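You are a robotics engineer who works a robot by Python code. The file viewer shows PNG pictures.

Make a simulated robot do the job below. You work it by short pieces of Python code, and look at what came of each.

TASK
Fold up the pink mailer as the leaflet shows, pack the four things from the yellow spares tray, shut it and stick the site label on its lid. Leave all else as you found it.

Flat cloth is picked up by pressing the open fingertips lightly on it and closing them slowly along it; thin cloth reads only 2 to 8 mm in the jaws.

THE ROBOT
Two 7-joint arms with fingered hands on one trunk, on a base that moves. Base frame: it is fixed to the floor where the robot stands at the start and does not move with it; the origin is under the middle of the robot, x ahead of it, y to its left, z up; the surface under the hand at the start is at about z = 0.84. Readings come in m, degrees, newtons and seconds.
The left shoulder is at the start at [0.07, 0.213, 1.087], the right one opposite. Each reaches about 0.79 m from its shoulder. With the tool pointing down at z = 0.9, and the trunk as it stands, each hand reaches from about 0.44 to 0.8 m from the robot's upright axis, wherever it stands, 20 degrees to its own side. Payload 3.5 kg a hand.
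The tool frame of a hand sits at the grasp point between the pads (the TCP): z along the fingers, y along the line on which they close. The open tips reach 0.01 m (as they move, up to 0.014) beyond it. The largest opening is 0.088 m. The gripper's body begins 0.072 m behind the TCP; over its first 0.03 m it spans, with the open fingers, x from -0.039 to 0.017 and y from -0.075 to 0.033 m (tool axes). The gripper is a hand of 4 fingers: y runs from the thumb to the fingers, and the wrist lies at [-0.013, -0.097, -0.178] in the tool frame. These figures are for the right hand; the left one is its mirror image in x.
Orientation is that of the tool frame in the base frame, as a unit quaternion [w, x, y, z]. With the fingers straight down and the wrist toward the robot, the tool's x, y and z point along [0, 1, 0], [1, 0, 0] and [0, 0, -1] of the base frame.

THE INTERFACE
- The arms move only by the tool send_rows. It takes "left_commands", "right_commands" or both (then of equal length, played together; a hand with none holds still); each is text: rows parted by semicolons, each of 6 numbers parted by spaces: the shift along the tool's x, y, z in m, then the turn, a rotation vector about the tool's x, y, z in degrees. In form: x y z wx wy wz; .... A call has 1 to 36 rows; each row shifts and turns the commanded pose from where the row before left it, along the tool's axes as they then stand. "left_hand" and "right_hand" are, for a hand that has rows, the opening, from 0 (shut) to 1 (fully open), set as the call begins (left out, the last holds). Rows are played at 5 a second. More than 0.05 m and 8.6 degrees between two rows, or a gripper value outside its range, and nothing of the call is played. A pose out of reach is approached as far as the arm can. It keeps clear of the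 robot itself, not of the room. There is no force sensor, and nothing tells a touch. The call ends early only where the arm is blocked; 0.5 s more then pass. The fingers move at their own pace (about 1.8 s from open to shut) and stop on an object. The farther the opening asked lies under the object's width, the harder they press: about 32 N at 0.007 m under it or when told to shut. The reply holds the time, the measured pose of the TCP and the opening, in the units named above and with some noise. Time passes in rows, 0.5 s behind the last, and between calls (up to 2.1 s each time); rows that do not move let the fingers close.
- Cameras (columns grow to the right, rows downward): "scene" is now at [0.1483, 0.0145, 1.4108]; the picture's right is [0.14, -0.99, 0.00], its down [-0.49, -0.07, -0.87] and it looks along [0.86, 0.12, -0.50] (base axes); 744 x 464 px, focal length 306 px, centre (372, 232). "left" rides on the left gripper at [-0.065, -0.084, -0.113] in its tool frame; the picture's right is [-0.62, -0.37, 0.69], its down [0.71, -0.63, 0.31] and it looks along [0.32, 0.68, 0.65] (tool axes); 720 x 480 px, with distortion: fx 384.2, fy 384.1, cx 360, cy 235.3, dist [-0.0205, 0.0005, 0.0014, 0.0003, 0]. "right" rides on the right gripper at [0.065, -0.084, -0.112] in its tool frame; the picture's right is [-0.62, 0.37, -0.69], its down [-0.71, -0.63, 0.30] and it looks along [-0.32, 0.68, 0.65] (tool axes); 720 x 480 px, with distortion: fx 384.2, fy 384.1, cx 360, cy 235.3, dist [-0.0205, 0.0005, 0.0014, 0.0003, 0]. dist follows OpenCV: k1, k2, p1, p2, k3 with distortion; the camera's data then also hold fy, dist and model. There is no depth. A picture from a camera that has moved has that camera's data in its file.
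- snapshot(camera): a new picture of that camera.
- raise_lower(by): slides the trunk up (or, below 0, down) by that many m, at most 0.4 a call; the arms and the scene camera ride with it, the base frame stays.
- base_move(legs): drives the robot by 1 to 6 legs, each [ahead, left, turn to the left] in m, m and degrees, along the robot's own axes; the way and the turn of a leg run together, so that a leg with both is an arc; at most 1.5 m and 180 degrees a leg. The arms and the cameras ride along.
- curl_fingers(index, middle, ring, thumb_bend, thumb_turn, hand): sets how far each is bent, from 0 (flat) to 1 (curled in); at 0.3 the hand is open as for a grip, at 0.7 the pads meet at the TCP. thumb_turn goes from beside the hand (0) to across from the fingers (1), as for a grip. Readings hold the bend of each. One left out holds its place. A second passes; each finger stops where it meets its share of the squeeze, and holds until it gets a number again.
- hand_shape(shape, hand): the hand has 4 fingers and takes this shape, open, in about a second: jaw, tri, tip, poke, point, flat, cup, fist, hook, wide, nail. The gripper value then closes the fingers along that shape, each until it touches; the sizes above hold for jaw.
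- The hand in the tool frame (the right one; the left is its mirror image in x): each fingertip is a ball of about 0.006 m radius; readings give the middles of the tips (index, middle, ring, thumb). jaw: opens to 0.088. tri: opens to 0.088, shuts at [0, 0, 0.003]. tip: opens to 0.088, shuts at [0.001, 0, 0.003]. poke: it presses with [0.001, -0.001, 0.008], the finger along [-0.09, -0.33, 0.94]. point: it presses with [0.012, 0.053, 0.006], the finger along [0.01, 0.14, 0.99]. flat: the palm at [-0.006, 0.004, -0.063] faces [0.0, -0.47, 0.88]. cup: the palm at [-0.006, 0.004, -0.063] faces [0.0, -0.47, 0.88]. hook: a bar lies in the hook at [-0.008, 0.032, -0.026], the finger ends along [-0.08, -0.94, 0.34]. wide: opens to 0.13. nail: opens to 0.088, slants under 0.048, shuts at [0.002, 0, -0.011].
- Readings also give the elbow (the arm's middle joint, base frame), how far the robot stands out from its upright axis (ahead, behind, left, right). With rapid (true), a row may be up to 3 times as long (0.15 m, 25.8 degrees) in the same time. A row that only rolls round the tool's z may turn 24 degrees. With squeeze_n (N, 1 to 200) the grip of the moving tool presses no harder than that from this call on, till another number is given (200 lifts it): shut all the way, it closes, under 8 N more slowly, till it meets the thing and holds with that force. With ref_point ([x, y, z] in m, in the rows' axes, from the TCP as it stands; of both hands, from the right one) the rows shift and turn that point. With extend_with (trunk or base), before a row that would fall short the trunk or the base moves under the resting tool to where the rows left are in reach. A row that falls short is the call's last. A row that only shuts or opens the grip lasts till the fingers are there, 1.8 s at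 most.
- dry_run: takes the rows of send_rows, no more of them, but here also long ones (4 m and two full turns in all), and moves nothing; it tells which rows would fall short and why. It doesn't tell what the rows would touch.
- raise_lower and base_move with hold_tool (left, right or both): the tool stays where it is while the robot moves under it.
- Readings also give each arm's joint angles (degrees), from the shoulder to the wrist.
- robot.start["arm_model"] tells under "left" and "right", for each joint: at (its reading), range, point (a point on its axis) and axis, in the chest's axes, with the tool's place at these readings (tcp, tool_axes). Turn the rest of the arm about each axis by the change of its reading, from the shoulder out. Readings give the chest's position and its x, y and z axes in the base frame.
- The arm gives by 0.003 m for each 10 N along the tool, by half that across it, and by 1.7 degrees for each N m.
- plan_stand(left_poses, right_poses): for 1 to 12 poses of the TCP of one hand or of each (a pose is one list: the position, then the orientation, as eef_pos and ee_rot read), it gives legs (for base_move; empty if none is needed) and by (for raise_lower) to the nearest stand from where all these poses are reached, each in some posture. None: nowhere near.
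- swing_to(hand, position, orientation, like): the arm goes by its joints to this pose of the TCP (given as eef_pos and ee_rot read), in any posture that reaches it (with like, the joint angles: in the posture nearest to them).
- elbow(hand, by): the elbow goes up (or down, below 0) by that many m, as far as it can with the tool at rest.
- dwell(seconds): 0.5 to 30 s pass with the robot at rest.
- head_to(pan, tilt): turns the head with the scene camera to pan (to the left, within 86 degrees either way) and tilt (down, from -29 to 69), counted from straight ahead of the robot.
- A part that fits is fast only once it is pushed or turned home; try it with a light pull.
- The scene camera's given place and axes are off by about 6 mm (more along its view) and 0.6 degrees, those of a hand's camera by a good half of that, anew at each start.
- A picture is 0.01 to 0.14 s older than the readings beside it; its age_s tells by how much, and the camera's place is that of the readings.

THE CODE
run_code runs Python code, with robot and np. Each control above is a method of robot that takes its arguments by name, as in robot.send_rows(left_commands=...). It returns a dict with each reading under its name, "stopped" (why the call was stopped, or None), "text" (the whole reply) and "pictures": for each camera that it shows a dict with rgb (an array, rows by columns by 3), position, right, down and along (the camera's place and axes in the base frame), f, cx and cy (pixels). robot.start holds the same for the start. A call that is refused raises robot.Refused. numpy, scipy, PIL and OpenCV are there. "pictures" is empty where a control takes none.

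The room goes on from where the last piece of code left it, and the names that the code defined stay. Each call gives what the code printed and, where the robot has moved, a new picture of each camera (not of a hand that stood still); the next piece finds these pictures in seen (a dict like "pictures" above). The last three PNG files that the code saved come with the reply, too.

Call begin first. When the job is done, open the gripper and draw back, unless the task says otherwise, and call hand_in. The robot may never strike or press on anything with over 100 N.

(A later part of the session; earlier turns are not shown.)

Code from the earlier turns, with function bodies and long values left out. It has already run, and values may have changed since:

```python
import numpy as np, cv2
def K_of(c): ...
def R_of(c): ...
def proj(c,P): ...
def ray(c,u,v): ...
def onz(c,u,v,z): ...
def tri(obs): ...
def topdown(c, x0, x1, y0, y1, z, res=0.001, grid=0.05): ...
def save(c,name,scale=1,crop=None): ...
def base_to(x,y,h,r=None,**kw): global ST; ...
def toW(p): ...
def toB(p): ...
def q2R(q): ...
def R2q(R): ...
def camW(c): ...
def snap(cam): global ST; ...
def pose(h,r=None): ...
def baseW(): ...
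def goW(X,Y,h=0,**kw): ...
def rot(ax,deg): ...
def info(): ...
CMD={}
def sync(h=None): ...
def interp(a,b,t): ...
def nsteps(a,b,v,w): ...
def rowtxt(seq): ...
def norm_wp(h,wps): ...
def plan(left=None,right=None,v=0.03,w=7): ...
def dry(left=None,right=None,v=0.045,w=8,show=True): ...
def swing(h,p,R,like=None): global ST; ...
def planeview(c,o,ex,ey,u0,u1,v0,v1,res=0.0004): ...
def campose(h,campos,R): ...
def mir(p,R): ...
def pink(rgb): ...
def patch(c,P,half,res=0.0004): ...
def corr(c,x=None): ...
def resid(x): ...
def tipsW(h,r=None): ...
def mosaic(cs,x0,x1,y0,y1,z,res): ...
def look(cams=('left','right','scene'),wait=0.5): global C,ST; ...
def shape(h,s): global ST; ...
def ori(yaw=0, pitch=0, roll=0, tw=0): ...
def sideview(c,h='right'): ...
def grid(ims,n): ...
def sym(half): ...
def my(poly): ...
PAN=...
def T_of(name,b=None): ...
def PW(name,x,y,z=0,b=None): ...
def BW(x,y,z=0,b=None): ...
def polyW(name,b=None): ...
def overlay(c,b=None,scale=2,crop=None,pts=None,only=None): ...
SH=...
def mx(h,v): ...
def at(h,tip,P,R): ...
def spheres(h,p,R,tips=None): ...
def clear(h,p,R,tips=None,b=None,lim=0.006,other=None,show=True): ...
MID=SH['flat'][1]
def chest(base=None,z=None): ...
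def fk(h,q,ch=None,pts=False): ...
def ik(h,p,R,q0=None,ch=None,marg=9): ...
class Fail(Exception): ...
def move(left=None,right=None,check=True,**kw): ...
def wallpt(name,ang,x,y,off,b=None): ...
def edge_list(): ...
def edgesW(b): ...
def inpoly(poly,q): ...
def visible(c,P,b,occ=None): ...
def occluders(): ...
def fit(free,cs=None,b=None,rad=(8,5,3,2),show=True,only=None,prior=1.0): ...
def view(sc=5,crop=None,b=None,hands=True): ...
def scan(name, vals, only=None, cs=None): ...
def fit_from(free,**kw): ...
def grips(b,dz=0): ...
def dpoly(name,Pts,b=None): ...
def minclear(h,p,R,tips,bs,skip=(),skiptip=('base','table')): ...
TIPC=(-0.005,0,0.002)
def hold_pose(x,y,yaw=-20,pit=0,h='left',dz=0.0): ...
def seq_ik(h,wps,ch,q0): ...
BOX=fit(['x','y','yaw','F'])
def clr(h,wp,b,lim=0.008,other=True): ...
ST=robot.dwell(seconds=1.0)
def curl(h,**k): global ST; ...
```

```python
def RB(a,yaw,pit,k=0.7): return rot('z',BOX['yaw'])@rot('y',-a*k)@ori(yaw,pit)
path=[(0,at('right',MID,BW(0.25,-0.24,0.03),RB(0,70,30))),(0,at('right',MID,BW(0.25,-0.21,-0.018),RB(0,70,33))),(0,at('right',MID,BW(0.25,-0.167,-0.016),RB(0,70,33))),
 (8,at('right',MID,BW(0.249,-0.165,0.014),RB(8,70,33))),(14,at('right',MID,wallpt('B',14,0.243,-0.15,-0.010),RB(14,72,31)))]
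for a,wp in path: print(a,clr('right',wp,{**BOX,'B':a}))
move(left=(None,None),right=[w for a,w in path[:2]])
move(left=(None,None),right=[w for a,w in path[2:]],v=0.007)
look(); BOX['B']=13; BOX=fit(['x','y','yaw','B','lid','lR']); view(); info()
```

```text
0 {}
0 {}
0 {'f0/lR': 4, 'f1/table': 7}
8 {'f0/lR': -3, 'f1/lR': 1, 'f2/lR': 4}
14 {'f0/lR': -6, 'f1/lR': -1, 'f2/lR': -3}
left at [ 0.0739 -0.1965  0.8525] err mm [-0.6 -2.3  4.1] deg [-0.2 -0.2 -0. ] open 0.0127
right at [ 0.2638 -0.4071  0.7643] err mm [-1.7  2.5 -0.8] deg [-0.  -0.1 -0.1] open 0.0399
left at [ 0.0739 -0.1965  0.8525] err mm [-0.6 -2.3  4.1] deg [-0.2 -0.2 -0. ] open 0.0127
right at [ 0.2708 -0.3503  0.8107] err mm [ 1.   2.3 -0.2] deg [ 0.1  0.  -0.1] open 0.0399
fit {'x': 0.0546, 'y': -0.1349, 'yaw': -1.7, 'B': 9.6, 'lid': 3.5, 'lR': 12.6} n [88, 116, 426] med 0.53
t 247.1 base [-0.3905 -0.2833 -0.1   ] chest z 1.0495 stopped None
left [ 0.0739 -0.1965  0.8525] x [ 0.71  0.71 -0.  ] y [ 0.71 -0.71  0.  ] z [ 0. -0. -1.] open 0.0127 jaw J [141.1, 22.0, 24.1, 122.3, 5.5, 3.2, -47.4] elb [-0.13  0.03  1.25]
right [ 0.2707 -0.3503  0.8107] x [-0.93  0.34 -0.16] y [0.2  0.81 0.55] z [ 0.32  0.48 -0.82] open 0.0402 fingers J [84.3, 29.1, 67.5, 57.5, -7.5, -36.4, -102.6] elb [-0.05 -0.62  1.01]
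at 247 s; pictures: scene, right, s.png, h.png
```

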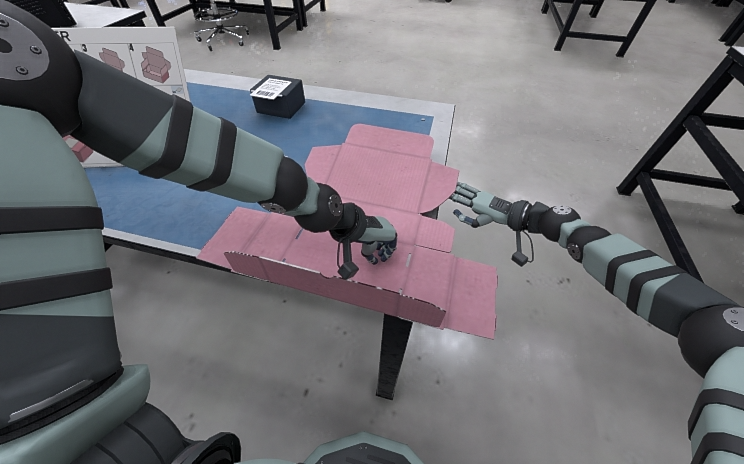

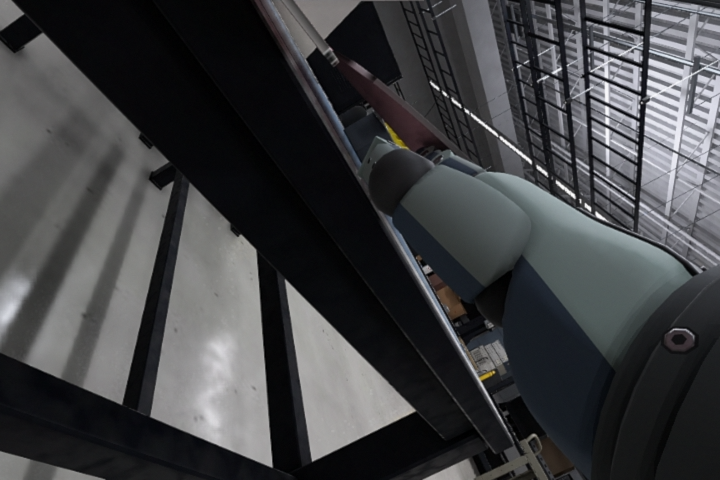

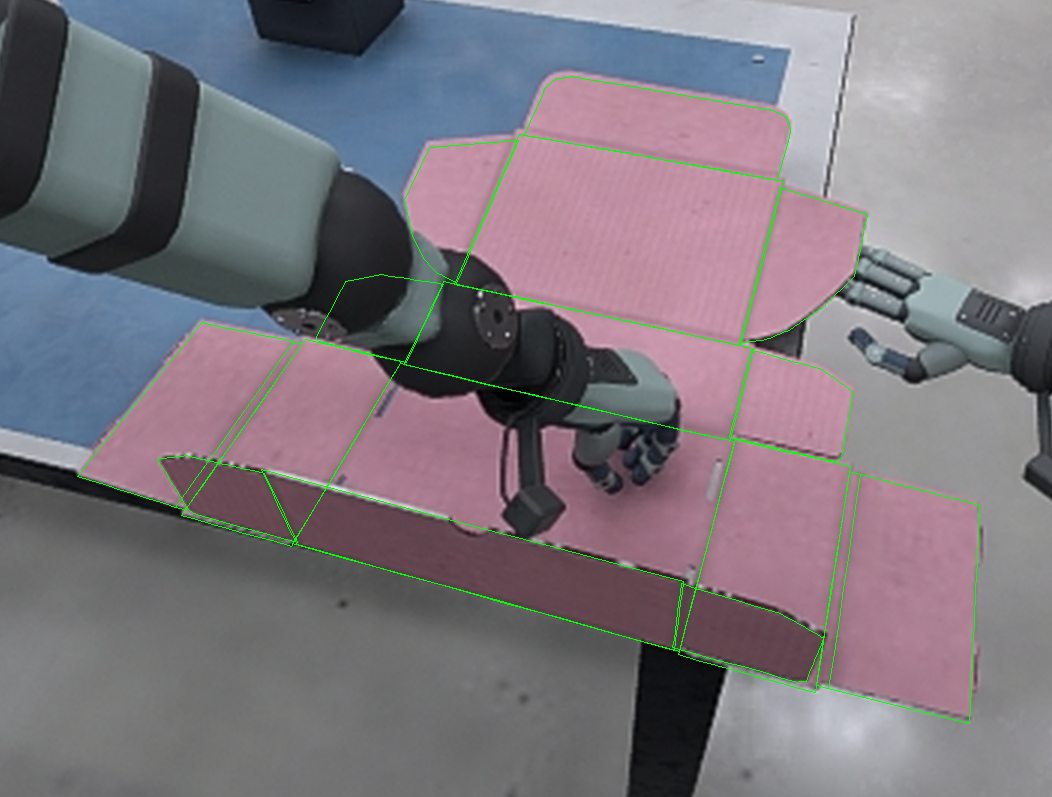

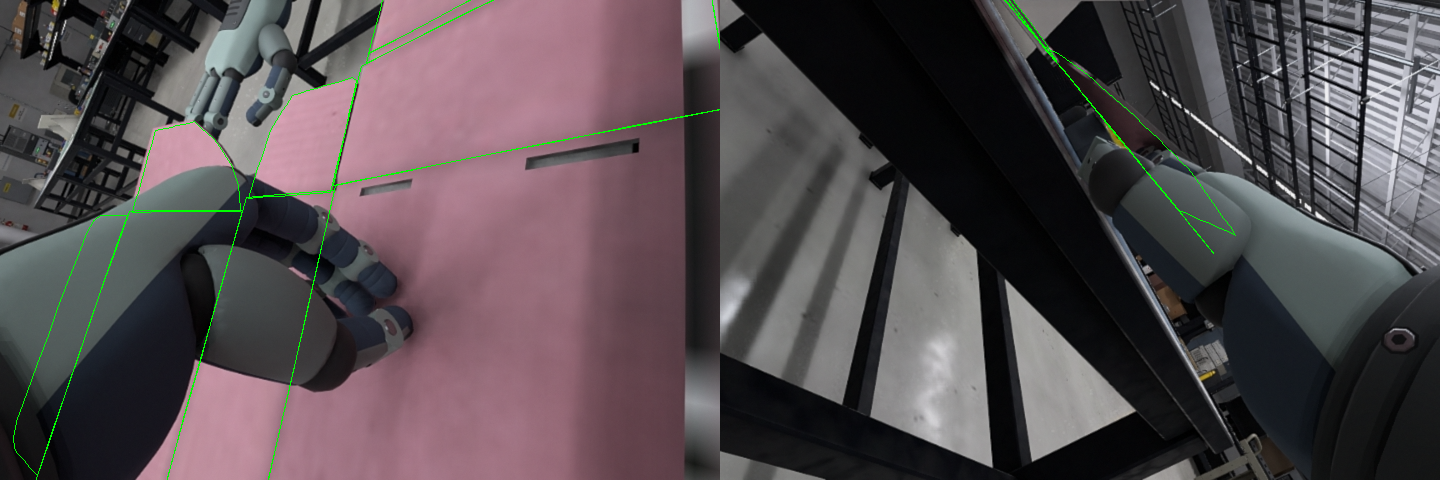

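```python
spec=[(17,0.245,-0.125,74,31,0.010),(21,0.245,-0.10,76,32,0.011),(26,0.24,-0.08,78,33,0.012),(35,0.225,-0.08,80,33,0.012),(45,0.21,-0.08,82,33,0.012),(55,0.20,-0.08,84,33,0.012),(65,0.195,-0.08,86,33,0.012),(75,0.19,-0.08,88,33,0.012),(85,0.19,-0.08,88,33,0.012)]
BOX.update(lid=0,lR=0)
path=[(a,at('right',MID,wallpt('B',a,x,y,-o),RB(a,yw,pt,0.95))) for a,x,y,yw,pt,o in spec]
for a,wp in path: print(a,clr('right',wp,{**BOX,'B':a},0.012),[k for k in clr('left',pose('left'),{**BOX,'B':a},0.012,False).items() if 'base' not in k[0] and 'table' not in k[0]])
dry(right=[w for a,w in path])
for o in seq_ik('right',[w for a,w in path],chest(),ST['right_joint angles']): print(o)
```

```text
17 {'f0/lid': 11, 'f1/lid': 11, 'palm/lR': 12, 'f0/lR': -7, 'f1/lR': -8, 'f2/lR': -7} []
21 {'f0/lid': -1, 'f1/lid': 2, 'f2/lid': 6, 'palm/lR': -9, 'f0/lR': -8, 'f1/lR': -7, 'f2/lR': -8} []
26 {'f0/lid': -6, 'f1/lid': -2, 'f2/lid': -1, 'palm/lR': -7, 'f0/lR': -9, 'f1/lR': -4, 'f2/lR': -8, 'thumb/table': 11} []
35 {'f0/lid': -7, 'f1/lid': -2, 'f2/lid': -1, 'palm/lR': -8, 'f0/lR': -8, 'f1/lR': -4, 'f2/lR': -8} []
45 {'f0/lid': -7, 'f1/lid': -2, 'f2/lid': -2, 'palm/lR': -7, 'f0/lR': -8, 'f1/lR': -4, 'f2/lR': -8, 'cam/iR': 8} []
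55 {'f0/lid': -7, 'f1/lid': -2, 'f2/lid': -2, 'palm/lR': -7, 'f0/lR': -8, 'f1/lR': -5, 'f2/lR': -7, 'cam/iR': 6} []
65 {'f0/B': 9, 'palm/eBR': 11, 'f0/eBR': 11, 'f0/lid': -6, 'f1/lid': -2, 'f2/lid': -2, 'palm/lR': -6, 'f0/lR': -8, 'f1/lR': -4, 'f2/lR': -7, 'cam/iR': 6} []
75 {'f0/B': 5, 'palm/eBR': 10, 'f0/eBR': 8, 'f0/lid': -6, 'f1/lid': -2, 'f2/lid': -2, 'palm/lR': -6, 'f0/lR': -8, 'f1/lR': -4, 'f2/lR': -7, 'cam/iR': 7} []
85 {'f0/B': 5, 'palm/eBR': 10, 'f0/eBR': 8, 'f0/lid': -6, 'f1/lid': -2, 'f2/lid': -2, 'palm/lR': -6, 'f0/lR': -8, 'f1/lR': -5, 'f2/lR': -7, 'cam/iR': 6} []
every row is in reach
right fingertips at the last pose, as now bent (base frame): [[0.479, 0.434, 0.936], [0.486, 0.43, 0.955], [0.477, 0.425, 0.972], [0.428, 0.432, 0.911]]
(array([  84.,   25.,   68.,   54.,  -10.,  -36., -106.]), np.float64(0.0))
(array([  83.,   22.,   68.,   51.,  -12.,  -37., -109.]), np.float64(0.0))
(array([  84.,   20.,   68.,   51.,  -14.,  -36., -112.]), np.float64(0.0))
(array([  87.,   24.,   65.,   61.,  -17.,  -31., -119.]), np.float64(0.0))
(array([  90.,   28.,   62.,   69.,  -21.,  -26., -127.]), np.float64(0.0))
(array([  92.,   30.,   59.,   76.,  -24.,  -22., -136.]), np.float64(0.0))
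(array([  95.,   32.,   57.,   82.,  -26.,  -19., -145.]), np.float64(0.0))
(array([  98.,   34.,   55.,   87.,  -28.,  -16., -155.]), np.float64(0.0))
(array([  99.,   36.,   53.,   93.,  -32.,  -12., -165.]), np.float64(0.0))
at 247 s; pictures: scene
```

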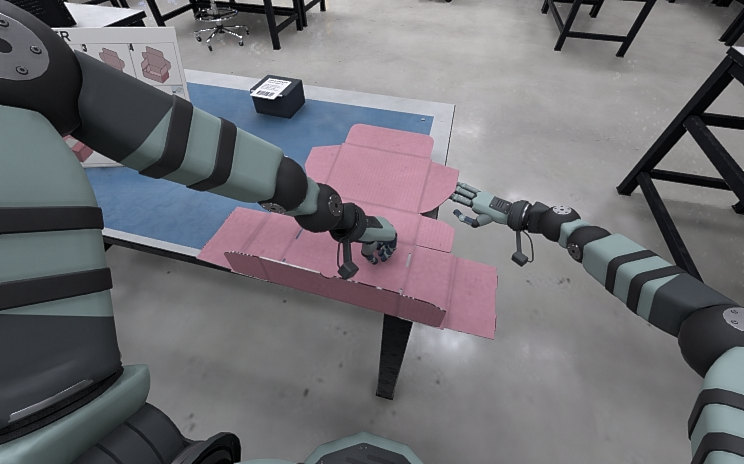

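```python
move(left=(None,None),right=[w for a,w in path[:6]],v=0.008,w=4)
look(); BOX.update(B=55,lid=5,lR=8); BOX=fit(['x','y','yaw','B','lid','lR','rx','ry']); view(); info()
```

```text
left at [ 0.074  -0.1965  0.8529] err mm [-0.5 -2.3  4.5] deg [-0.2 -0.2 -0. ] open 0.013
right at [ 0.2497 -0.2832  0.8875] err mm [1.8 1.  1.1] deg [-0.3  0.1 -0.1] open 0.0391
fit {'x': 0.0544, 'y': -0.1352, 'yaw': -1.6, 'B': 53.0, 'lid': 5.9, 'lR': 10.0, 'rx': 0.0, 'ry': -0.1} n [83, 145, 442] med 0.54
t 252.5 base [-0.3905 -0.2833 -0.1   ] chest z 1.0491 stopped None
left [ 0.074  -0.1965  0.8529] x [ 0.71  0.71 -0.  ] y [ 0.71 -0.71  0.  ] z [ 0. -0. -1.] open 0.013 jaw J [140.9, 22.8, 25.0, 122.3, 6.7, 3.1, -47.6] elb [-0.13  0.03  1.25]
right [ 0.2502 -0.2831  0.8859] x [-0.61  0.12 -0.78] y [-0.35  0.85  0.4 ] z [ 0.71  0.52 -0.48] open 0.0408 fingers J [92.2, 30.3, 60.7, 76.4, -21.8, -22.1, -136.8] elb [-0.05 -0.63  1.04]
at 253 s; pictures: scene, right, s.png, h.png
```

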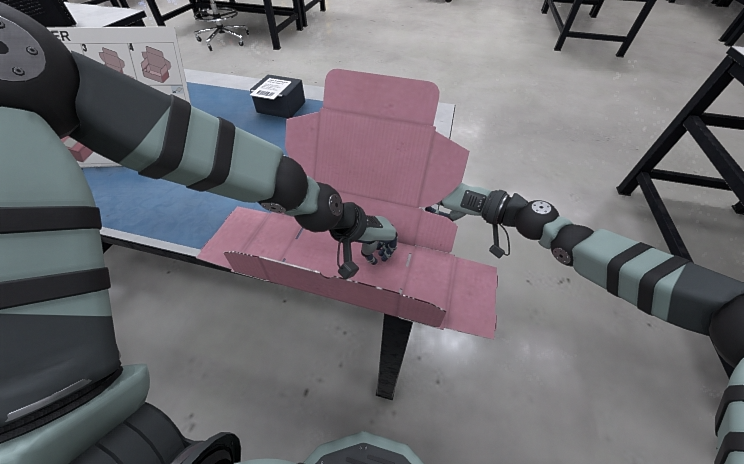

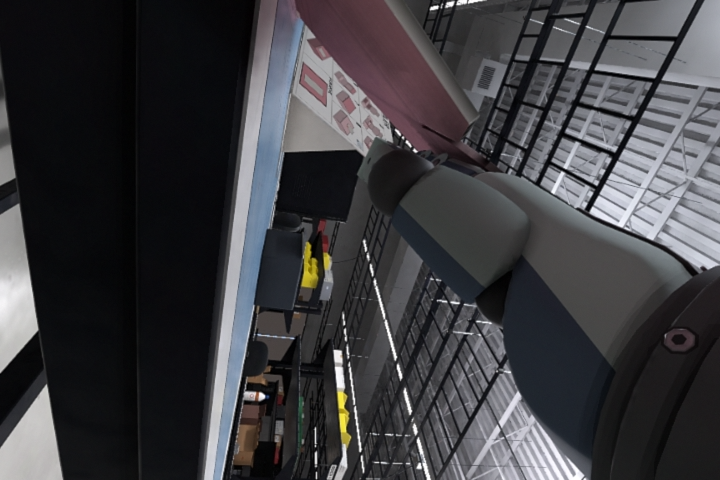

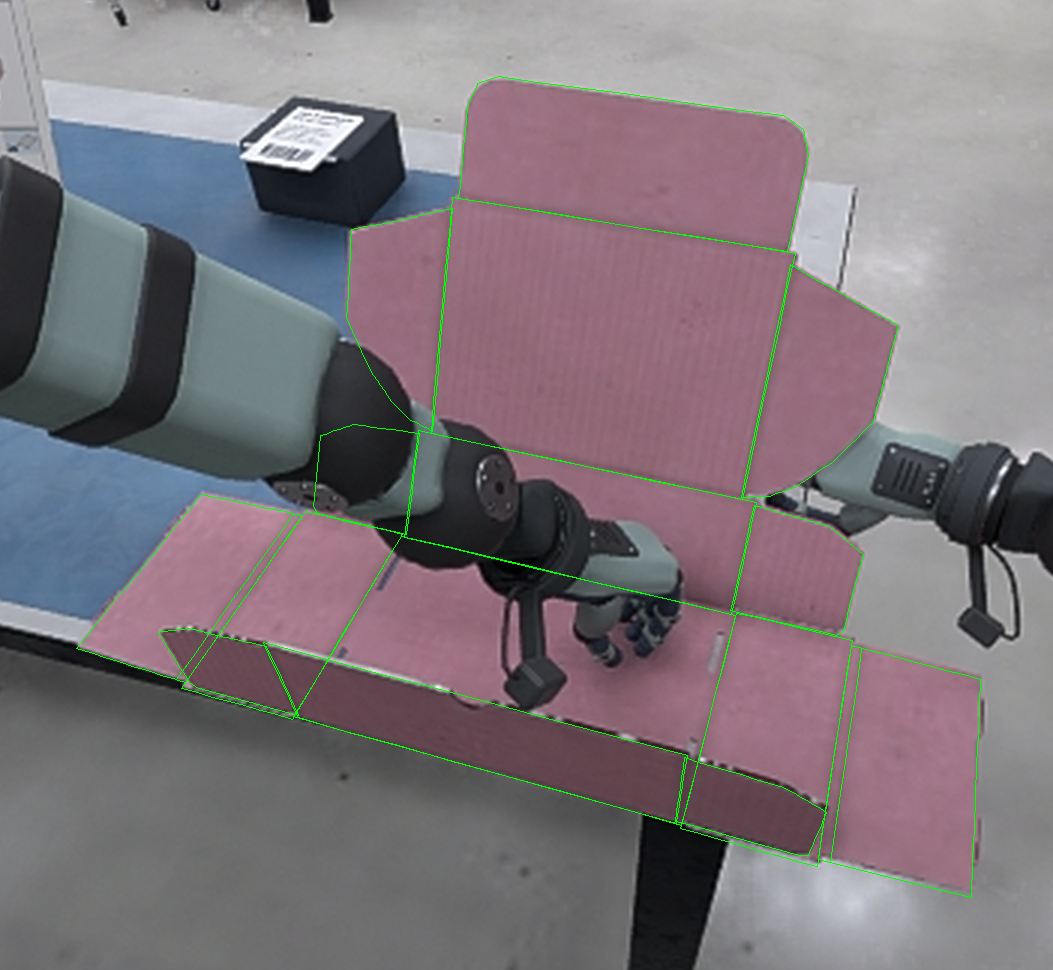

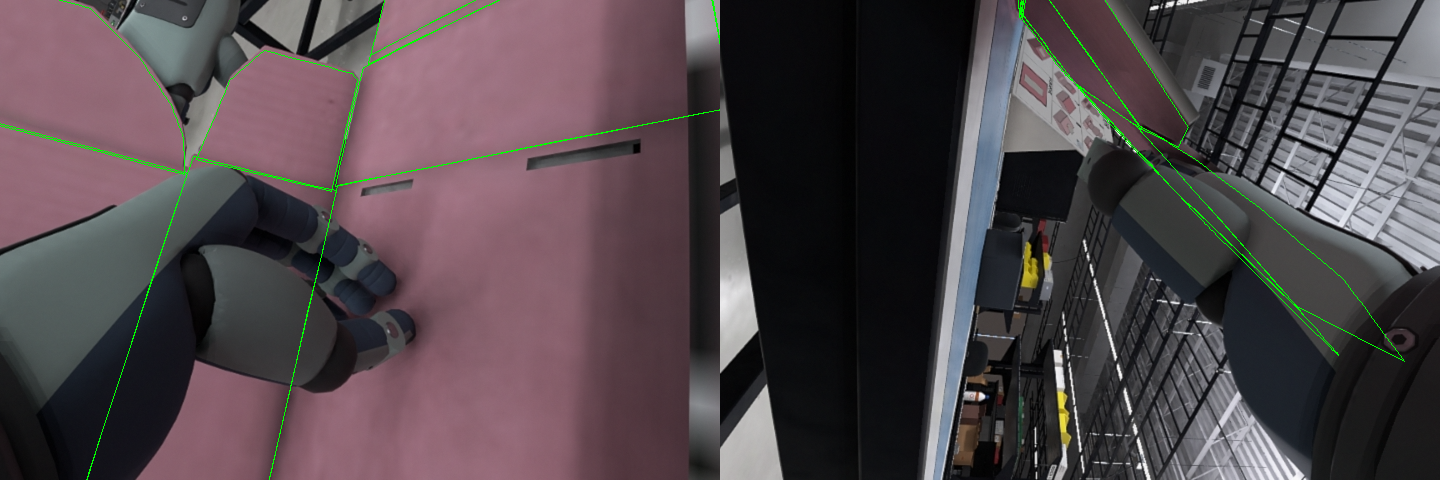

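```python
print([k for k in clr('left',pose('left'),{**BOX,'B':85,'lid':6},0.02,False).items() if 'base' not in k[0] and 'table' not in k[0]])
move(left=(None,None),right=[w for a,w in path[6:]],v=0.008,w=4)
look(); BOX.update(B=83); BOX=fit(['x','y','yaw','B','lid','lR'])
move(left=(None,None),right=[w for a,w in path[7:2:-1]],v=0.012,w=6)
p,R=CMD['right']; move(left=(None,None),right=(p+[0.0,-0.14,0.0],R),v=0.02)
look(); BOX.update(lid=0,lR=0); BOX['B']=scan('B',np.arange(30,70,1.5),['B','lid','lL','lR','tuck']); BOX=fit(['x','y','yaw','B','lid','lR','lL','tuck']); view(); info()
```

```text
[('palm/B', 18), ('f2/B', 12), ('palm/lid', 18), ('f2/lid', 19)]
left at [ 0.074  -0.1965  0.8529] err mm [-0.5 -2.3  4.5] deg [-0.2 -0.2 -0. ] open 0.0129
right at [ 0.211  -0.2835  0.9337] err mm [0.7 0.4 0.4] deg [-0.3  0.4 -0.3] open 0.0392
fit {'x': 0.0546, 'y': -0.1354, 'yaw': -1.7, 'B': 85.1, 'lid': 5.9, 'lR': 4.4} n [83, 164, 435] med 0.58
left at [ 0.0748 -0.1951  0.8525] err mm [ 0.3 -1.   4.1] deg [-0.2 -0.2 -0. ] open 0.0129
right at [ 0.272  -0.2808  0.8545] err mm [-0.9  3.  -0.9] deg [-0.   0.2 -0. ] open 0.0405
left at [ 0.0748 -0.1952  0.8525] err mm [ 0.3 -1.1  4.1] deg [-0.2 -0.2 -0. ] open 0.0129
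right at [ 0.2726 -0.4223  0.857 ] err mm [-0.2  1.5  1.6] deg [ 0.1  0.1 -0.1] open 0.0407
fit {'x': 0.0544, 'y': -0.1352, 'yaw': -1.6, 'B': 45.5, 'lid': 0.7, 'lR': 5.4, 'lL': 6.0, 'tuck': 4.0} n [102, 171, 437] med 0.51
t 261.1 base [-0.3905 -0.2833 -0.1   ] chest z 1.0491 stopped None
left [ 0.0748 -0.1952  0.8525] x [ 0.71  0.71 -0.  ] y [ 0.71 -0.71  0.  ] z [ 0. -0. -1.] open 0.0129 jaw J [140.8, 22.8, 25.0, 122.2, 6.7, 3.1, -47.6] elb [-0.13  0.03  1.25]
right [ 0.2728 -0.4219  0.8568] x [-0.82  0.2  -0.54] y [-0.15  0.83  0.54] z [ 0.56  0.52 -0.65] open 0.0405 fingers J [87.1, 37.0, 61.4, 56.8, -25.4, -46.1, -115.0] elb [-0.07 -0.66  1.02]
at 261 s; pictures: scene, right, s.png, h.png
```

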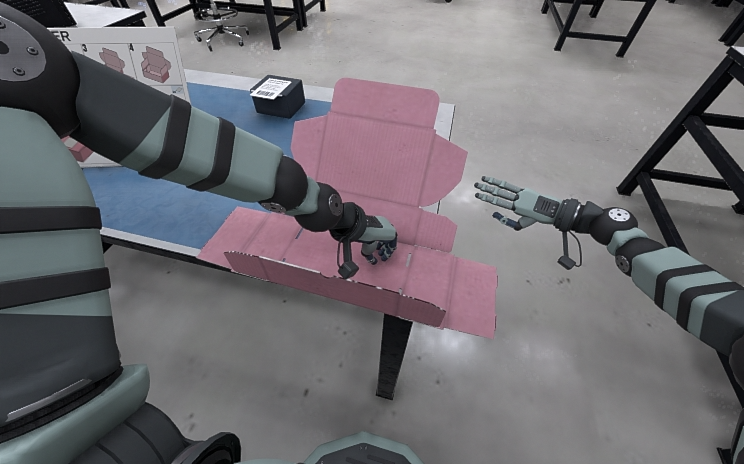

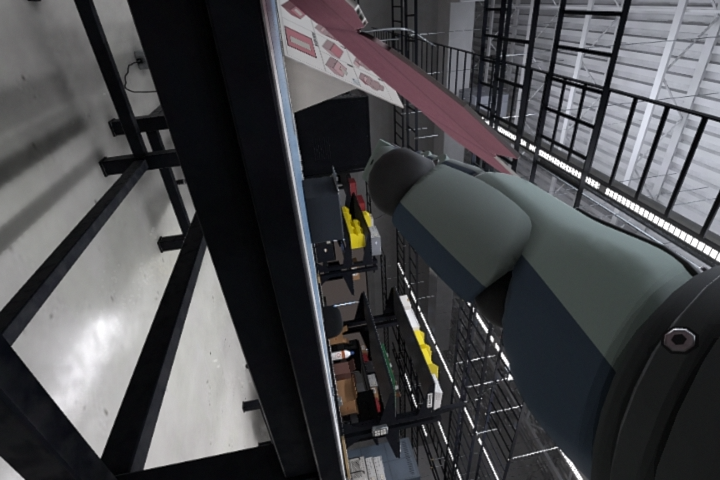

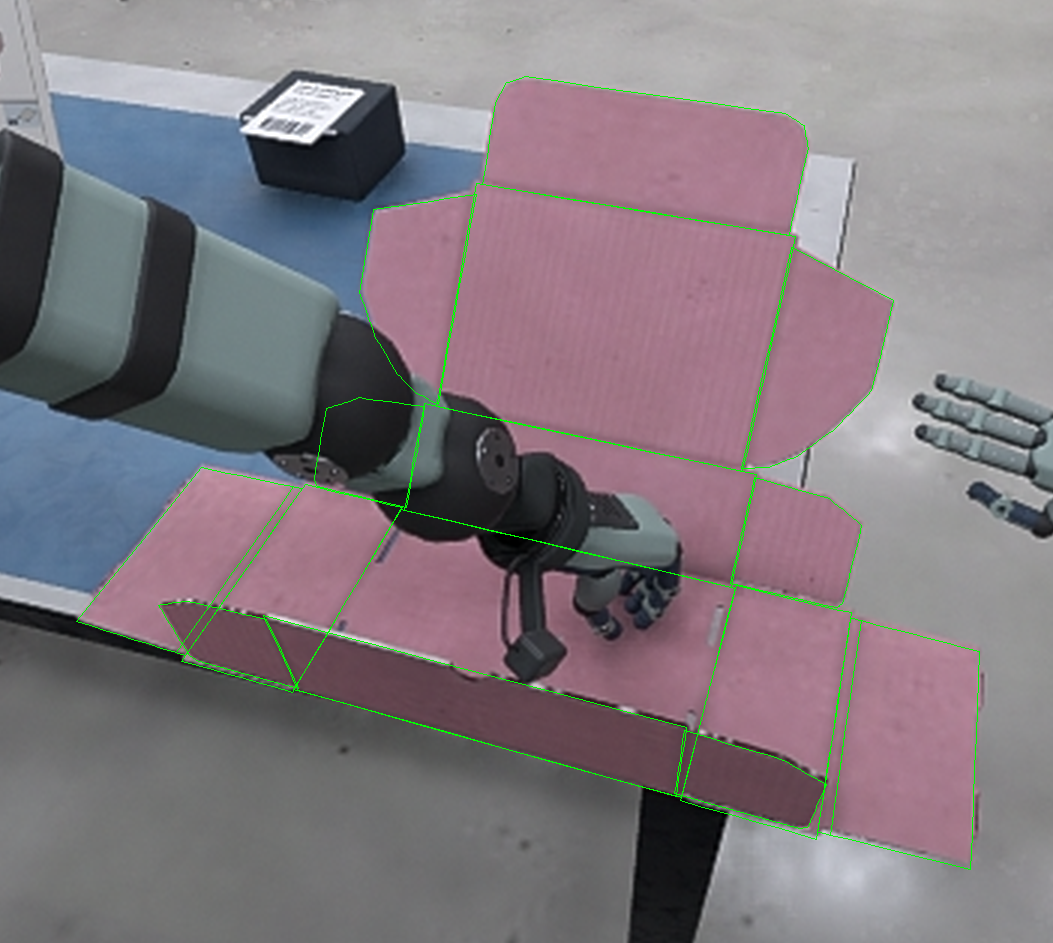

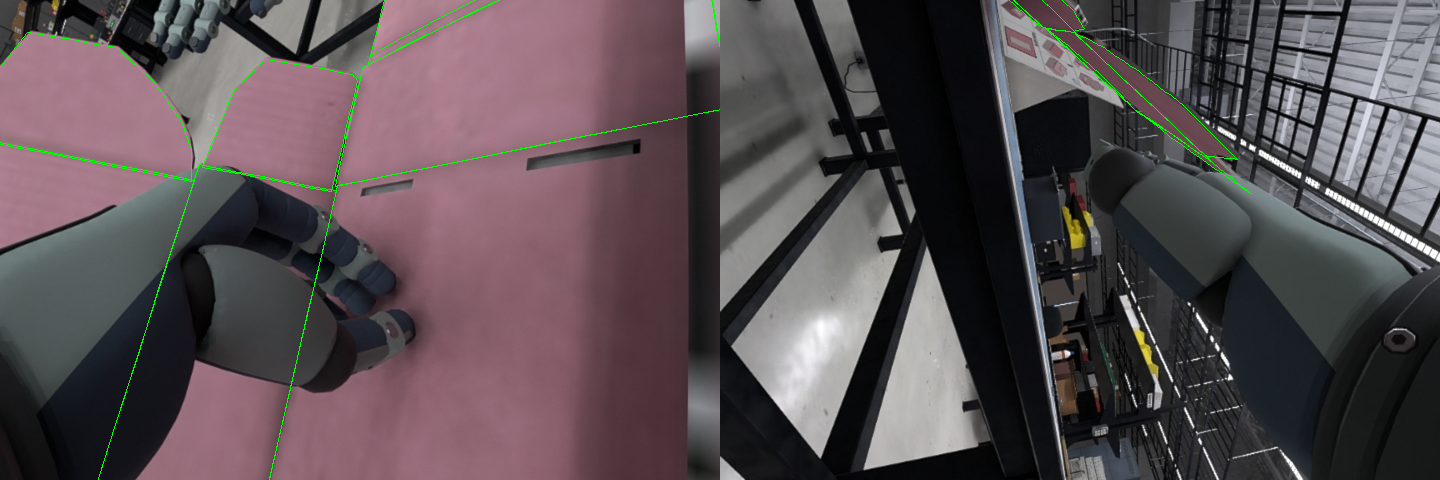

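```python
move(left=(None,None),right=(CMD['right'][0]+[-0.03,-0.03,0.09],ori(70,30)))
shape('right','flat'); curl('right',index=0.25,middle=0.25,ring=0.25)
HK=np.array(ST['right_fingertips'])
def RH(phi,tilt,yaw,h='right'):
    # hand across the box, palm rolled toward the robot by phi, wrist raised by tilt
    R=rot('z',yaw-90)@rot('x',-tilt)@rot('y',phi)@ori(90,37)
    if h=='left': R=np.diag([1,-1,1.])@R@np.diag([-1,1,1.])
    return rot('z',BOX['yaw'])@R
def touch(h,R,name,ang,x,y,side=-1,tips=None,b=None,ref=1,off=0.0075):
    # place the hand so the fingertip nearest to the panel touches it; ref tip over (x,y)
    bb=dict(b or BOX); bb[name]=ang; p0,Rp=T_of(name,bb); n=Rp[:,2]*side
    tips=mx(h,ST[h+'_fingertips']) if tips is None else np.array(tips)
    p=p0+Rp@np.array([x,y,0])-R@mx(h,tips[ref]); d=((p+mx(h,tips[:3])@R.T-p0)@n).min()
    return p+n*(off-d),R
path=[]
for a in(48,60,75,90,105,120,132):
    R=RH(np.clip(185-a,55,110),15,84); wp=touch('right',R,'B',a,0.0785+0.052,-0.085); path.append((a,wp))
    print(a,clr('right',wp,{**BOX,'B':a},0.008,False))
for bx,by in[(-0.39,-0.283),(-0.46,-0.26),(-0.49,-0.26)]:
    ch=chest((bx,by,0)); print(bx,by)
    for o in seq_ik('left',[hold_pose(-0.012,-0.05,-20,15),hold_pose(-0.012,-0.05,-35,12)],ch,[140,0,20,100,20,0,0]): print('  L',o)
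    for o in seq_ik('right',[w for a,w in path[::2]],ch,[90,40,60,60,0,0,0]): print('  R',o)
```

```text
left at [ 0.0748 -0.1952  0.8525] err mm [ 0.3 -1.1  4.1] deg [-0.2 -0.2 -0. ] open 0.0129
right at [ 0.2435 -0.4531  0.948 ] err mm [0.7 0.7 2.6] deg [ 0.  -0.1  0.1] open 0.0405
[[0.0061, 0.0559, -0.0002], [-0.0083, 0.0571, 0.0016], [-0.0231, 0.0562, -0.0016], [0.0339, 0.0465, -0.0389]] [0.25, 0.25, 0.25, 0.34, 0.17]
48 {'f0/B': 1, 'f1/B': 5, 'palm/eBR': 5, 'thumb/eBR': 2, 'f0/lid': 7, 'thumb/lid': 6, 'thumb/lR': -1}
60 {'f0/B': 1, 'f1/B': 2, 'f2/B': 6, 'palm/eBR': 5, 'thumb/eBR': 4, 'f0/lid': 7, 'thumb/lR': 3}
75 {'f0/B': 3, 'f1/B': 1, 'f2/B': 1, 'palm/eBR': 5, 'thumb/eBR': 7}
90 {'f0/B': 3, 'f1/B': 1, 'f2/B': 1}
105 {'f0/B': 3, 'f1/B': 0, 'f2/B': 1}
120 {'f0/B': 3, 'f1/B': 1, 'f2/B': 1}
132 {'f0/B': 3, 'f1/B': 1, 'f2/B': 1}
-0.39 -0.283
  L (array([ 86.,  42., 103., 135.,  80.,  40., -25.]), np.float64(26.2))
  L (array([ 61.,  47., 133., 135.,  80.,  31., -55.]), np.float64(10.3))
  R (array([ 82.,  28.,  76.,  66.,  -4., -57.,  11.]), np.float64(0.0))
  R (array([ 85.,  33.,  75.,  76.,  -3., -52.,  11.]), np.float64(0.0))
  R (array([ 96.,  34.,  64.,  85.,  -4., -47., -14.]), np.float64(0.0))
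  R (array([104.,  34.,  55.,  94.,  -5., -38., -37.]), np.float64(0.0))
-0.46 -0.26
  L (array([141.,   5.,  22., 127.,   8.,  34., -13.]), np.float64(0.0))
  L (array([140.,  14.,  17., 123.,  -7.,  21., -38.]), np.float64(0.0))
  R (array([ 78.,   6.,  79.,  16.,   1., -86.,   9.]), np.float64(0.1))
  R (array([ 82.,  21.,  79.,  46.,   2., -71.,   9.]), np.float64(0.0))
  R (array([ 91.,  25.,  66.,  60.,  -7., -63., -11.]), np.float64(0.0))
  R (array([100.,  28.,  54.,  72., -11., -53., -32.]), np.float64(0.0))
-0.49 -0.26
  L (array([139.,   5.,  20., 121.,   6.,  30., -15.]), np.float64(0.0))
  L (array([138.,  12.,  16., 116.,  -9.,  17., -37.]), np.float64(0.0))
  R (array([ 79.,   5.,  79.,  12.,   0., -84.,  10.]), np.float64(20.5))
  R (array([ 80.,   4.,  80.,  12.,   0., -88.,  11.]), np.float64(2.1))
  R (array([ 88.,  17.,  66.,  42., -15., -72.,  -3.]), np.float64(0.0))
  R (array([ 97.,  21.,  50.,  58., -24., -59., -21.]), np.float64(0.0))
at 265 s; pictures: scene, right
```

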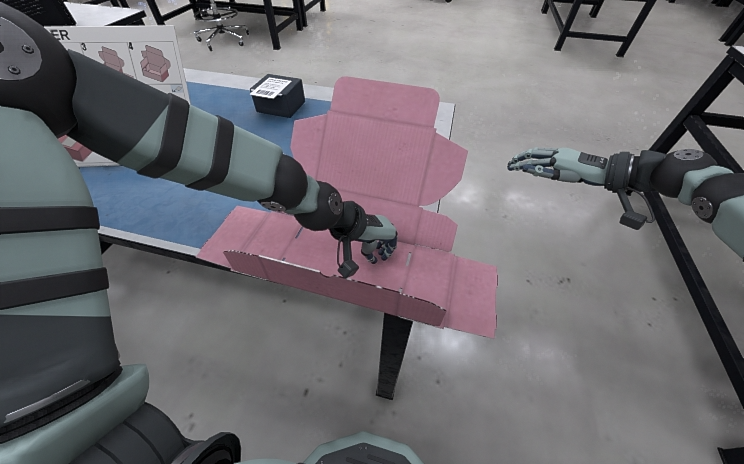

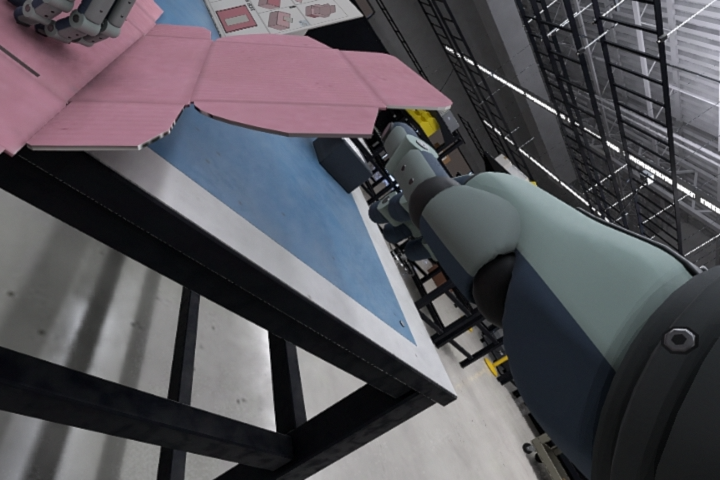

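```python
def armsph(h,q,ch=None):
    _,_,J=fk(h,q,ch,pts=True); S=[]
    for a,e,r0,r1 in((J[3],J[4],0.055,0.042),(J[4],J[5],0.04,0.043),(J[5],J[6],0.043,0.04)):
        S+=[('arm',a+(e-a)*t,r0+(r1-r0)*t) for t in np.linspace(0,1,6)]
    return S
def sclear(S,bs,skip=('base',)):
    Pts=np.array([s[1] for s in S]); rr=np.array([s[2] for s in S]); o={}
    for b in bs:
        for n in PAN:
            if n in skip: continue
            d=dpoly(n,Pts,b)-rr-0.0015; i=d.argmin()
            if d[i]<0.012: k=S[i][0]+'/'+n; o[k]=min(o.get(k,99),round(float(d[i])*1000))
    return o
ch=chest((-0.44,-0.27,0)); bs=[{**BOX,'B':a,'lid':0} for a in(115,128)]
for yaw,pit,roll,x,y in[(-20,15,0,-0.012,-0.05),(-35,12,0,-0.012,-0.05),(-35,12,8,-0.012,-0.05),(-40,0,20,-0.012,-0.04),(-55,5,20,-0.012,-0.03),(-70,10,20,-0.01,-0.02),(-80,15,20,-0.005,0.0),(-80,10,15,-0.01,0.0)]:
    R=rot('y',-roll)@ori(yaw,pit); p,_=at('left',TIPC,BW(x,y,0.007),R); q,e=ik('left',p,R,[140,10,20,120,0,20,-30],ch)
    print(yaw,pit,roll,x,q.round(),round(e,1),sclear(spheres('left',p,R,SH['shut'])+armsph('left',q,ch),bs))
```

```text
-20 15 0 -0.012 [143.   7.  21. 132.   8.  37. -14.] 0.0 {'wrist/F': -2, 'palm/lid': 0, 'arm/tuck': 2}
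-35 12 0 -0.012 [142.  17.  17. 128.  -6.  23. -41.] 0.0 {'wrist/F': 1, 'f2/B': 11, 'palm/lid': -5, 'arm/tuck': -16}
-35 12 8 -0.012 [139.  18.  16. 132. -11.  35. -49.] 0.0 {'wrist/F': -7, 'palm/lid': 2, 'arm/tuck': 5}
-40 0 20 -0.012 [141.  15.  16. 133.  -7.  35. -52.] 0.0 {'wrist/F': -3, 'palm/lid': 3, 'arm/tuck': 2}
-55 5 20 -0.012 [139.  26.  11. 130. -20.  23. -81.] 0.0 {'wrist/F': -8, 'palm/lid': 7, 'arm/tuck': 10}
-70 10 20 -0.01 [138.  30.   6. 124. -28.   4. -96.] 0.0 {'wrist/F': -9, 'wrist/lid': 7, 'wrist/lL': 9, 'arm/tuck': 8}
-80 15 20 -0.005 [ 136.   32.    2.  115.  -35.  -12. -103.] 0.0 {'wrist/F': -3, 'arm/eFL': 6, 'wrist/lid': -8, 'wrist/lL': -14, 'wrist/tuck': 9}
-80 10 15 -0.01 [139.  29.   4. 115. -28. -14. -96.] 0.0 {'wrist/F': 8, 'arm/lid': -23, 'wrist/lL': -28, 'wrist/tuck': -13}
at 265 s; pictures: none, as the robot has not moved
```

```python
move(left=(CMD['left'][0]+[0.025,0,0.03],None),v=0.015)
move(left=(CMD['left'][0]+[0.02,0,0.07],None),v=0.02)
goW(-0.435,-0.27); sync()
R=rot('y',-2)@ori(-25,12); hp=at('left',TIPC,BW(-0.012,-0.055,0.007),R)
move(left=[(hp[0]+[0.02,0,0.08],R),(hp[0]+[0.006,0,0.012],R)],v=0.02,lh=0.05)
move(left=(hp[0]+[0,0,-0.005],R),v=0.005); print(tipsW('left')[:,2])
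a,wp=path[0]
pre=(wp[0]+[0.008,-0.13,0.015],wp[1])
move(left=(None,None),right=[(CMD['right'][0]+[0,-0.02,0],RH(50,15,75)),pre])
look(); BOX=fit(['x','y','yaw','B','lid','F']); view(); info()
```

```text
left at [ 0.0957 -0.1943  0.877 ] err mm [-3.8 -0.2 -1.4] deg [-0.1  0.1 -0.1] open 0.0149
left at [ 0.119  -0.1947  0.9478] err mm [-0.5 -0.5 -0.6] deg [ 0.   0.1 -0.1] open 0.0149
base None [0.5094, 1.0166, -97.8]
baseW [-0.4342 -0.2712 -0.1   ]
left at [ 0.0444 -0.1962  0.864 ] err mm [ 0.1 -2.  -0.8] deg [-0.1 -0.  -0.1] open 0.0055
left at [ 0.0373 -0.1951  0.8528] err mm [-1.1 -0.8  5. ] deg [-0.2 -0.3  0. ] open 0.0062
[0.8514 0.8528 0.8556 0.8499]
Traceback (most recent call last):
  File "code57", line 9, in <module>
    move(left=(None,None),right=[(CMD['right'][0]+[0,-0.02,0],RH(50,15,75)),pre])
    ~~~~^^^^^^^^^^^^^^^^^^^^^^^^^^^^^^^^^^^^^^^^^^^^^^^^^^^^^^^^^^^^^^^^^^^^^^^^^
  File "code23", line 27, in move
    if 'every row is in reach' not in r['text']: raise Fail(r['text'][:500])
                                                 ^^^^^^^^^^^^^^^^^^^^^^^^^^^
Fail: right hand would fall short: row 6, 7, 8, 9, 10, 11, 12, 13, 14, 15 (row 6: the arm would meet the robot's body; short by 0.002 m and 5.0 degrees; another posture of the arm reaches the last pose; with extend_with the robot looks for a place from which the rows are in reach)
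left fingertips at the last pose, as now bent (base frame): [[0.513, 0.534, 0.847], [0.525, 0.527, 0.847], [0.536, 0.519, 0.85], [0.526, 0.542, 0.846]]
right fingertips at the last pose, as now bent (base frame): [[0.345, 0.
at 273 s; pictures: scene, right, left
```

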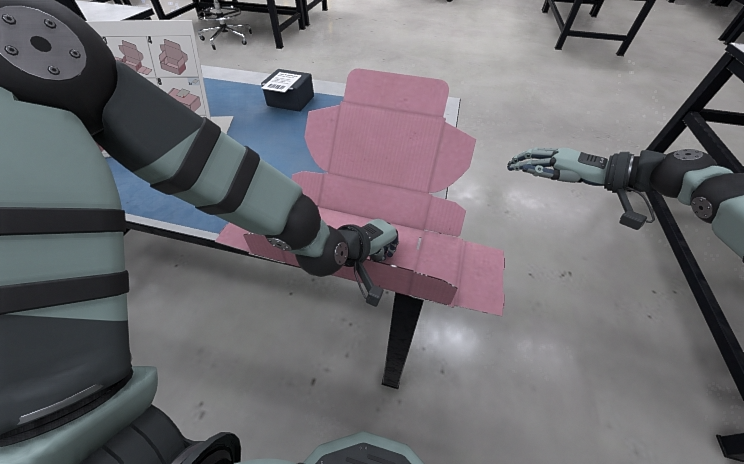

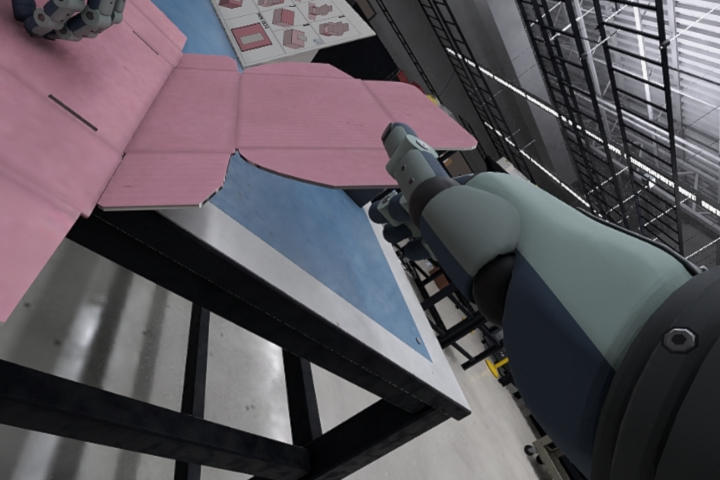

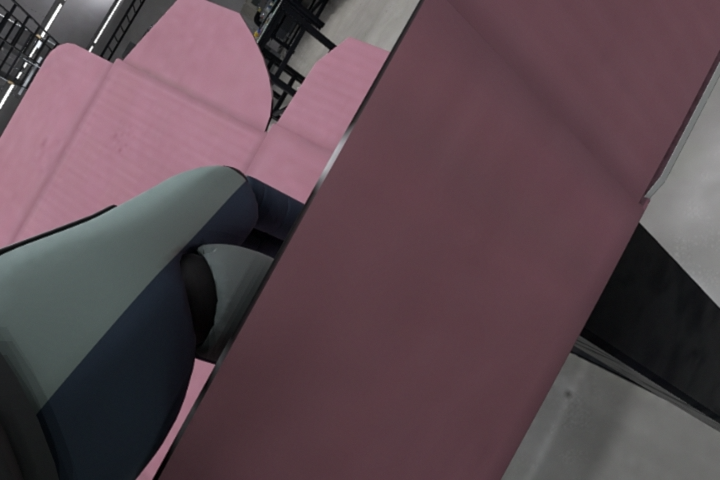

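```python
def mkpath(spec):
    return [(a,touch('right',RH(phi,tl,yw),'B',a,0.0785+r,y)) for a,phi,tl,yw,r,y in spec]
def short(t): return t.split('\n')[0][:170]
for phi0,yw0 in[(110,74),(95,80),(95,72),(85,76)]:
    pth=mkpath([(48,phi0,15,yw0,0.052,-0.09),(60,phi0,15,yw0+2,0.052,-0.09),(75,phi0,15,yw0+4,0.052,-0.09),(90,90,15,80,0.052,-0.088),(105,80,15,82,0.052,-0.085),(120,65,15,84,0.052,-0.085),(132,55,15,84,0.052,-0.085)])
    wp=pth[0][1]; pre=(wp[0]+[0.008,-0.12,0.015],wp[1])
    print(phi0,yw0,short(dry(right=[pre]+[w for a,w in pth],show=False)['text']))
    print('   ',[clr('right',w,{**BOX,'B':a},0.0,False) for a,w in pth])
```

```text
110 74 every row is in reach
    [{'palm/eBR': -9, 'thumb/lR': -4}, {'palm/eBR': -7}, {'palm/eBR': -4}, {}, {}, {}, {}]
95 80 every row is in reach
    [{'thumb/lid': -1, 'thumb/lR': -7}, {'thumb/lR': -1}, {}, {}, {}, {}, {}]
95 72 every row is in reach
    [{'palm/eBR': -6, 'thumb/lR': -7}, {'palm/eBR': -5, 'thumb/lR': -6}, {'palm/eBR': -3}, {}, {}, {}, {}]
85 76 every row is in reach
    [{'thumb/lid': -2, 'thumb/lR': -4}, {'thumb/lid': -2, 'thumb/lR': -9}, {'thumb/lR': -1}, {}, {}, {}, {}]
at 273 s; pictures: scene
```

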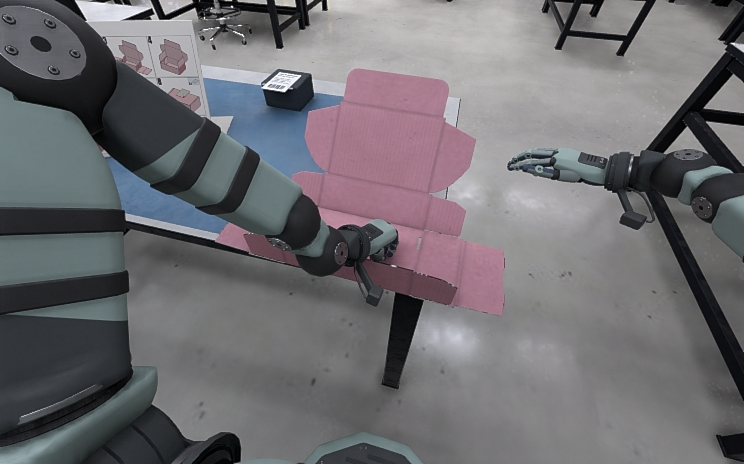

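```python
pth=mkpath([(48,100,15,80,0.052,-0.09),(60,97,15,82,0.052,-0.09),(75,95,15,84,0.052,-0.09),(90,90,15,84,0.052,-0.088),(105,80,15,84,0.052,-0.085),(120,65,15,84,0.052,-0.085),(132,55,15,84,0.052,-0.085)])
wp=pth[0][1]; e0=(wp[0]+[0.016,0,0.0],wp[1]); pre=(e0[0]+[-0.004,-0.125,0.005],wp[1])
for t in np.linspace(0,1,6): print(clr('right',interp(pre,e0,t),BOX,0.006,False))
for t in np.linspace(0,1,6): print('in',clr('right',interp(CMD['right'],pre,t),BOX,0.01,False))
print(short(dry(right=[pre,e0]+[w for a,w in pth],show=False)['text']))
```

```text
{}
{}
{}
{}
{'thumb/lR': 4}
{'thumb/lR': -3}
in {}
in {}
in {}
in {}
in {}
in {}
every row is in reach
at 273 s; pictures: scene
```

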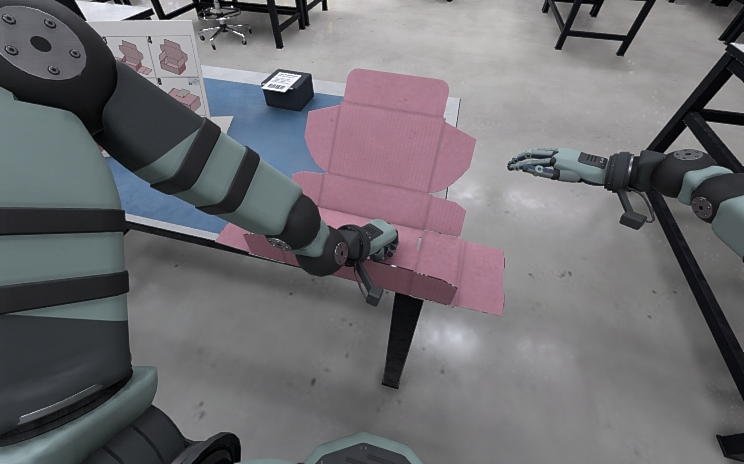

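```python
move(left=(None,None),right=pre)
move(left=(None,None),right=e0,v=0.015)
move(left=(None,None),right=[w for a,w in pth[:5]],v=0.007,w=4)
look(); BOX['B']=scan('B',np.arange(85,115,1.5),['B','lid','lL','lR','tuck']); BOX=fit(['x','y','yaw','B','lid','F','ry','eBR']); view(); info()
```

```text
left at [ 0.0411 -0.1945  0.855 ] err mm [ 2.8 -0.3  7.2] deg [-0.1 -0.5  0. ] open 0.0055
right at [ 0.1479 -0.3888  0.9042] err mm [-1.1 -0.9  0.4] deg [-0.3 -0.1  0. ] open 0.0338
left at [ 0.041  -0.1943  0.8548] err mm [ 2.7 -0.   7. ] deg [-0.1 -0.5  0. ] open 0.0059
right at [ 0.151  -0.2625  0.8985] err mm [-2.   0.3 -0.3] deg [-0.2 -0.   0. ] open 0.0336
left at [ 0.0399 -0.1949  0.8547] err mm [ 1.5 -0.7  6.9] deg [-0.2 -0.4  0. ] open 0.0058
right at [ 0.0842 -0.2651  0.9102] err mm [-0.5 -3.4 -0.5] deg [-0.  -0.5 -0.4] open 0.0324
fit {'x': 0.0549, 'y': -0.1359, 'yaw': -1.2, 'B': 97.9, 'lid': 3.7, 'F': 93.1, 'ry': -2.3, 'eBR': 6.0} n [28, 262, 308] med 0.69
t 283.2 base [-0.4342 -0.2712 -0.1   ] chest z 1.0437 stopped None
left [ 0.0394 -0.1947  0.855 ] x [0.42 0.91 0.01] y [ 0.88 -0.41  0.25] z [ 0.23 -0.09 -0.97] open 0.0036 jaw J [141.1, 17.4, 27.1, 132.4, 11.9, 34.3, -24.6] elb [-0.16  0.02  1.25]
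right [ 0.082  -0.2635  0.911 ] x [-0.15  0.28  0.95] y [ 0.69  0.71 -0.1 ] z [-0.7   0.64 -0.3 ] open 0.0334 fingers J [84.1, 28.9, 92.9, 67.5, 35.8, -53.3, -40.5] elb [-0.09 -0.6   1.02]
at 283 s; pictures: scene, right, s.png, h.png
```

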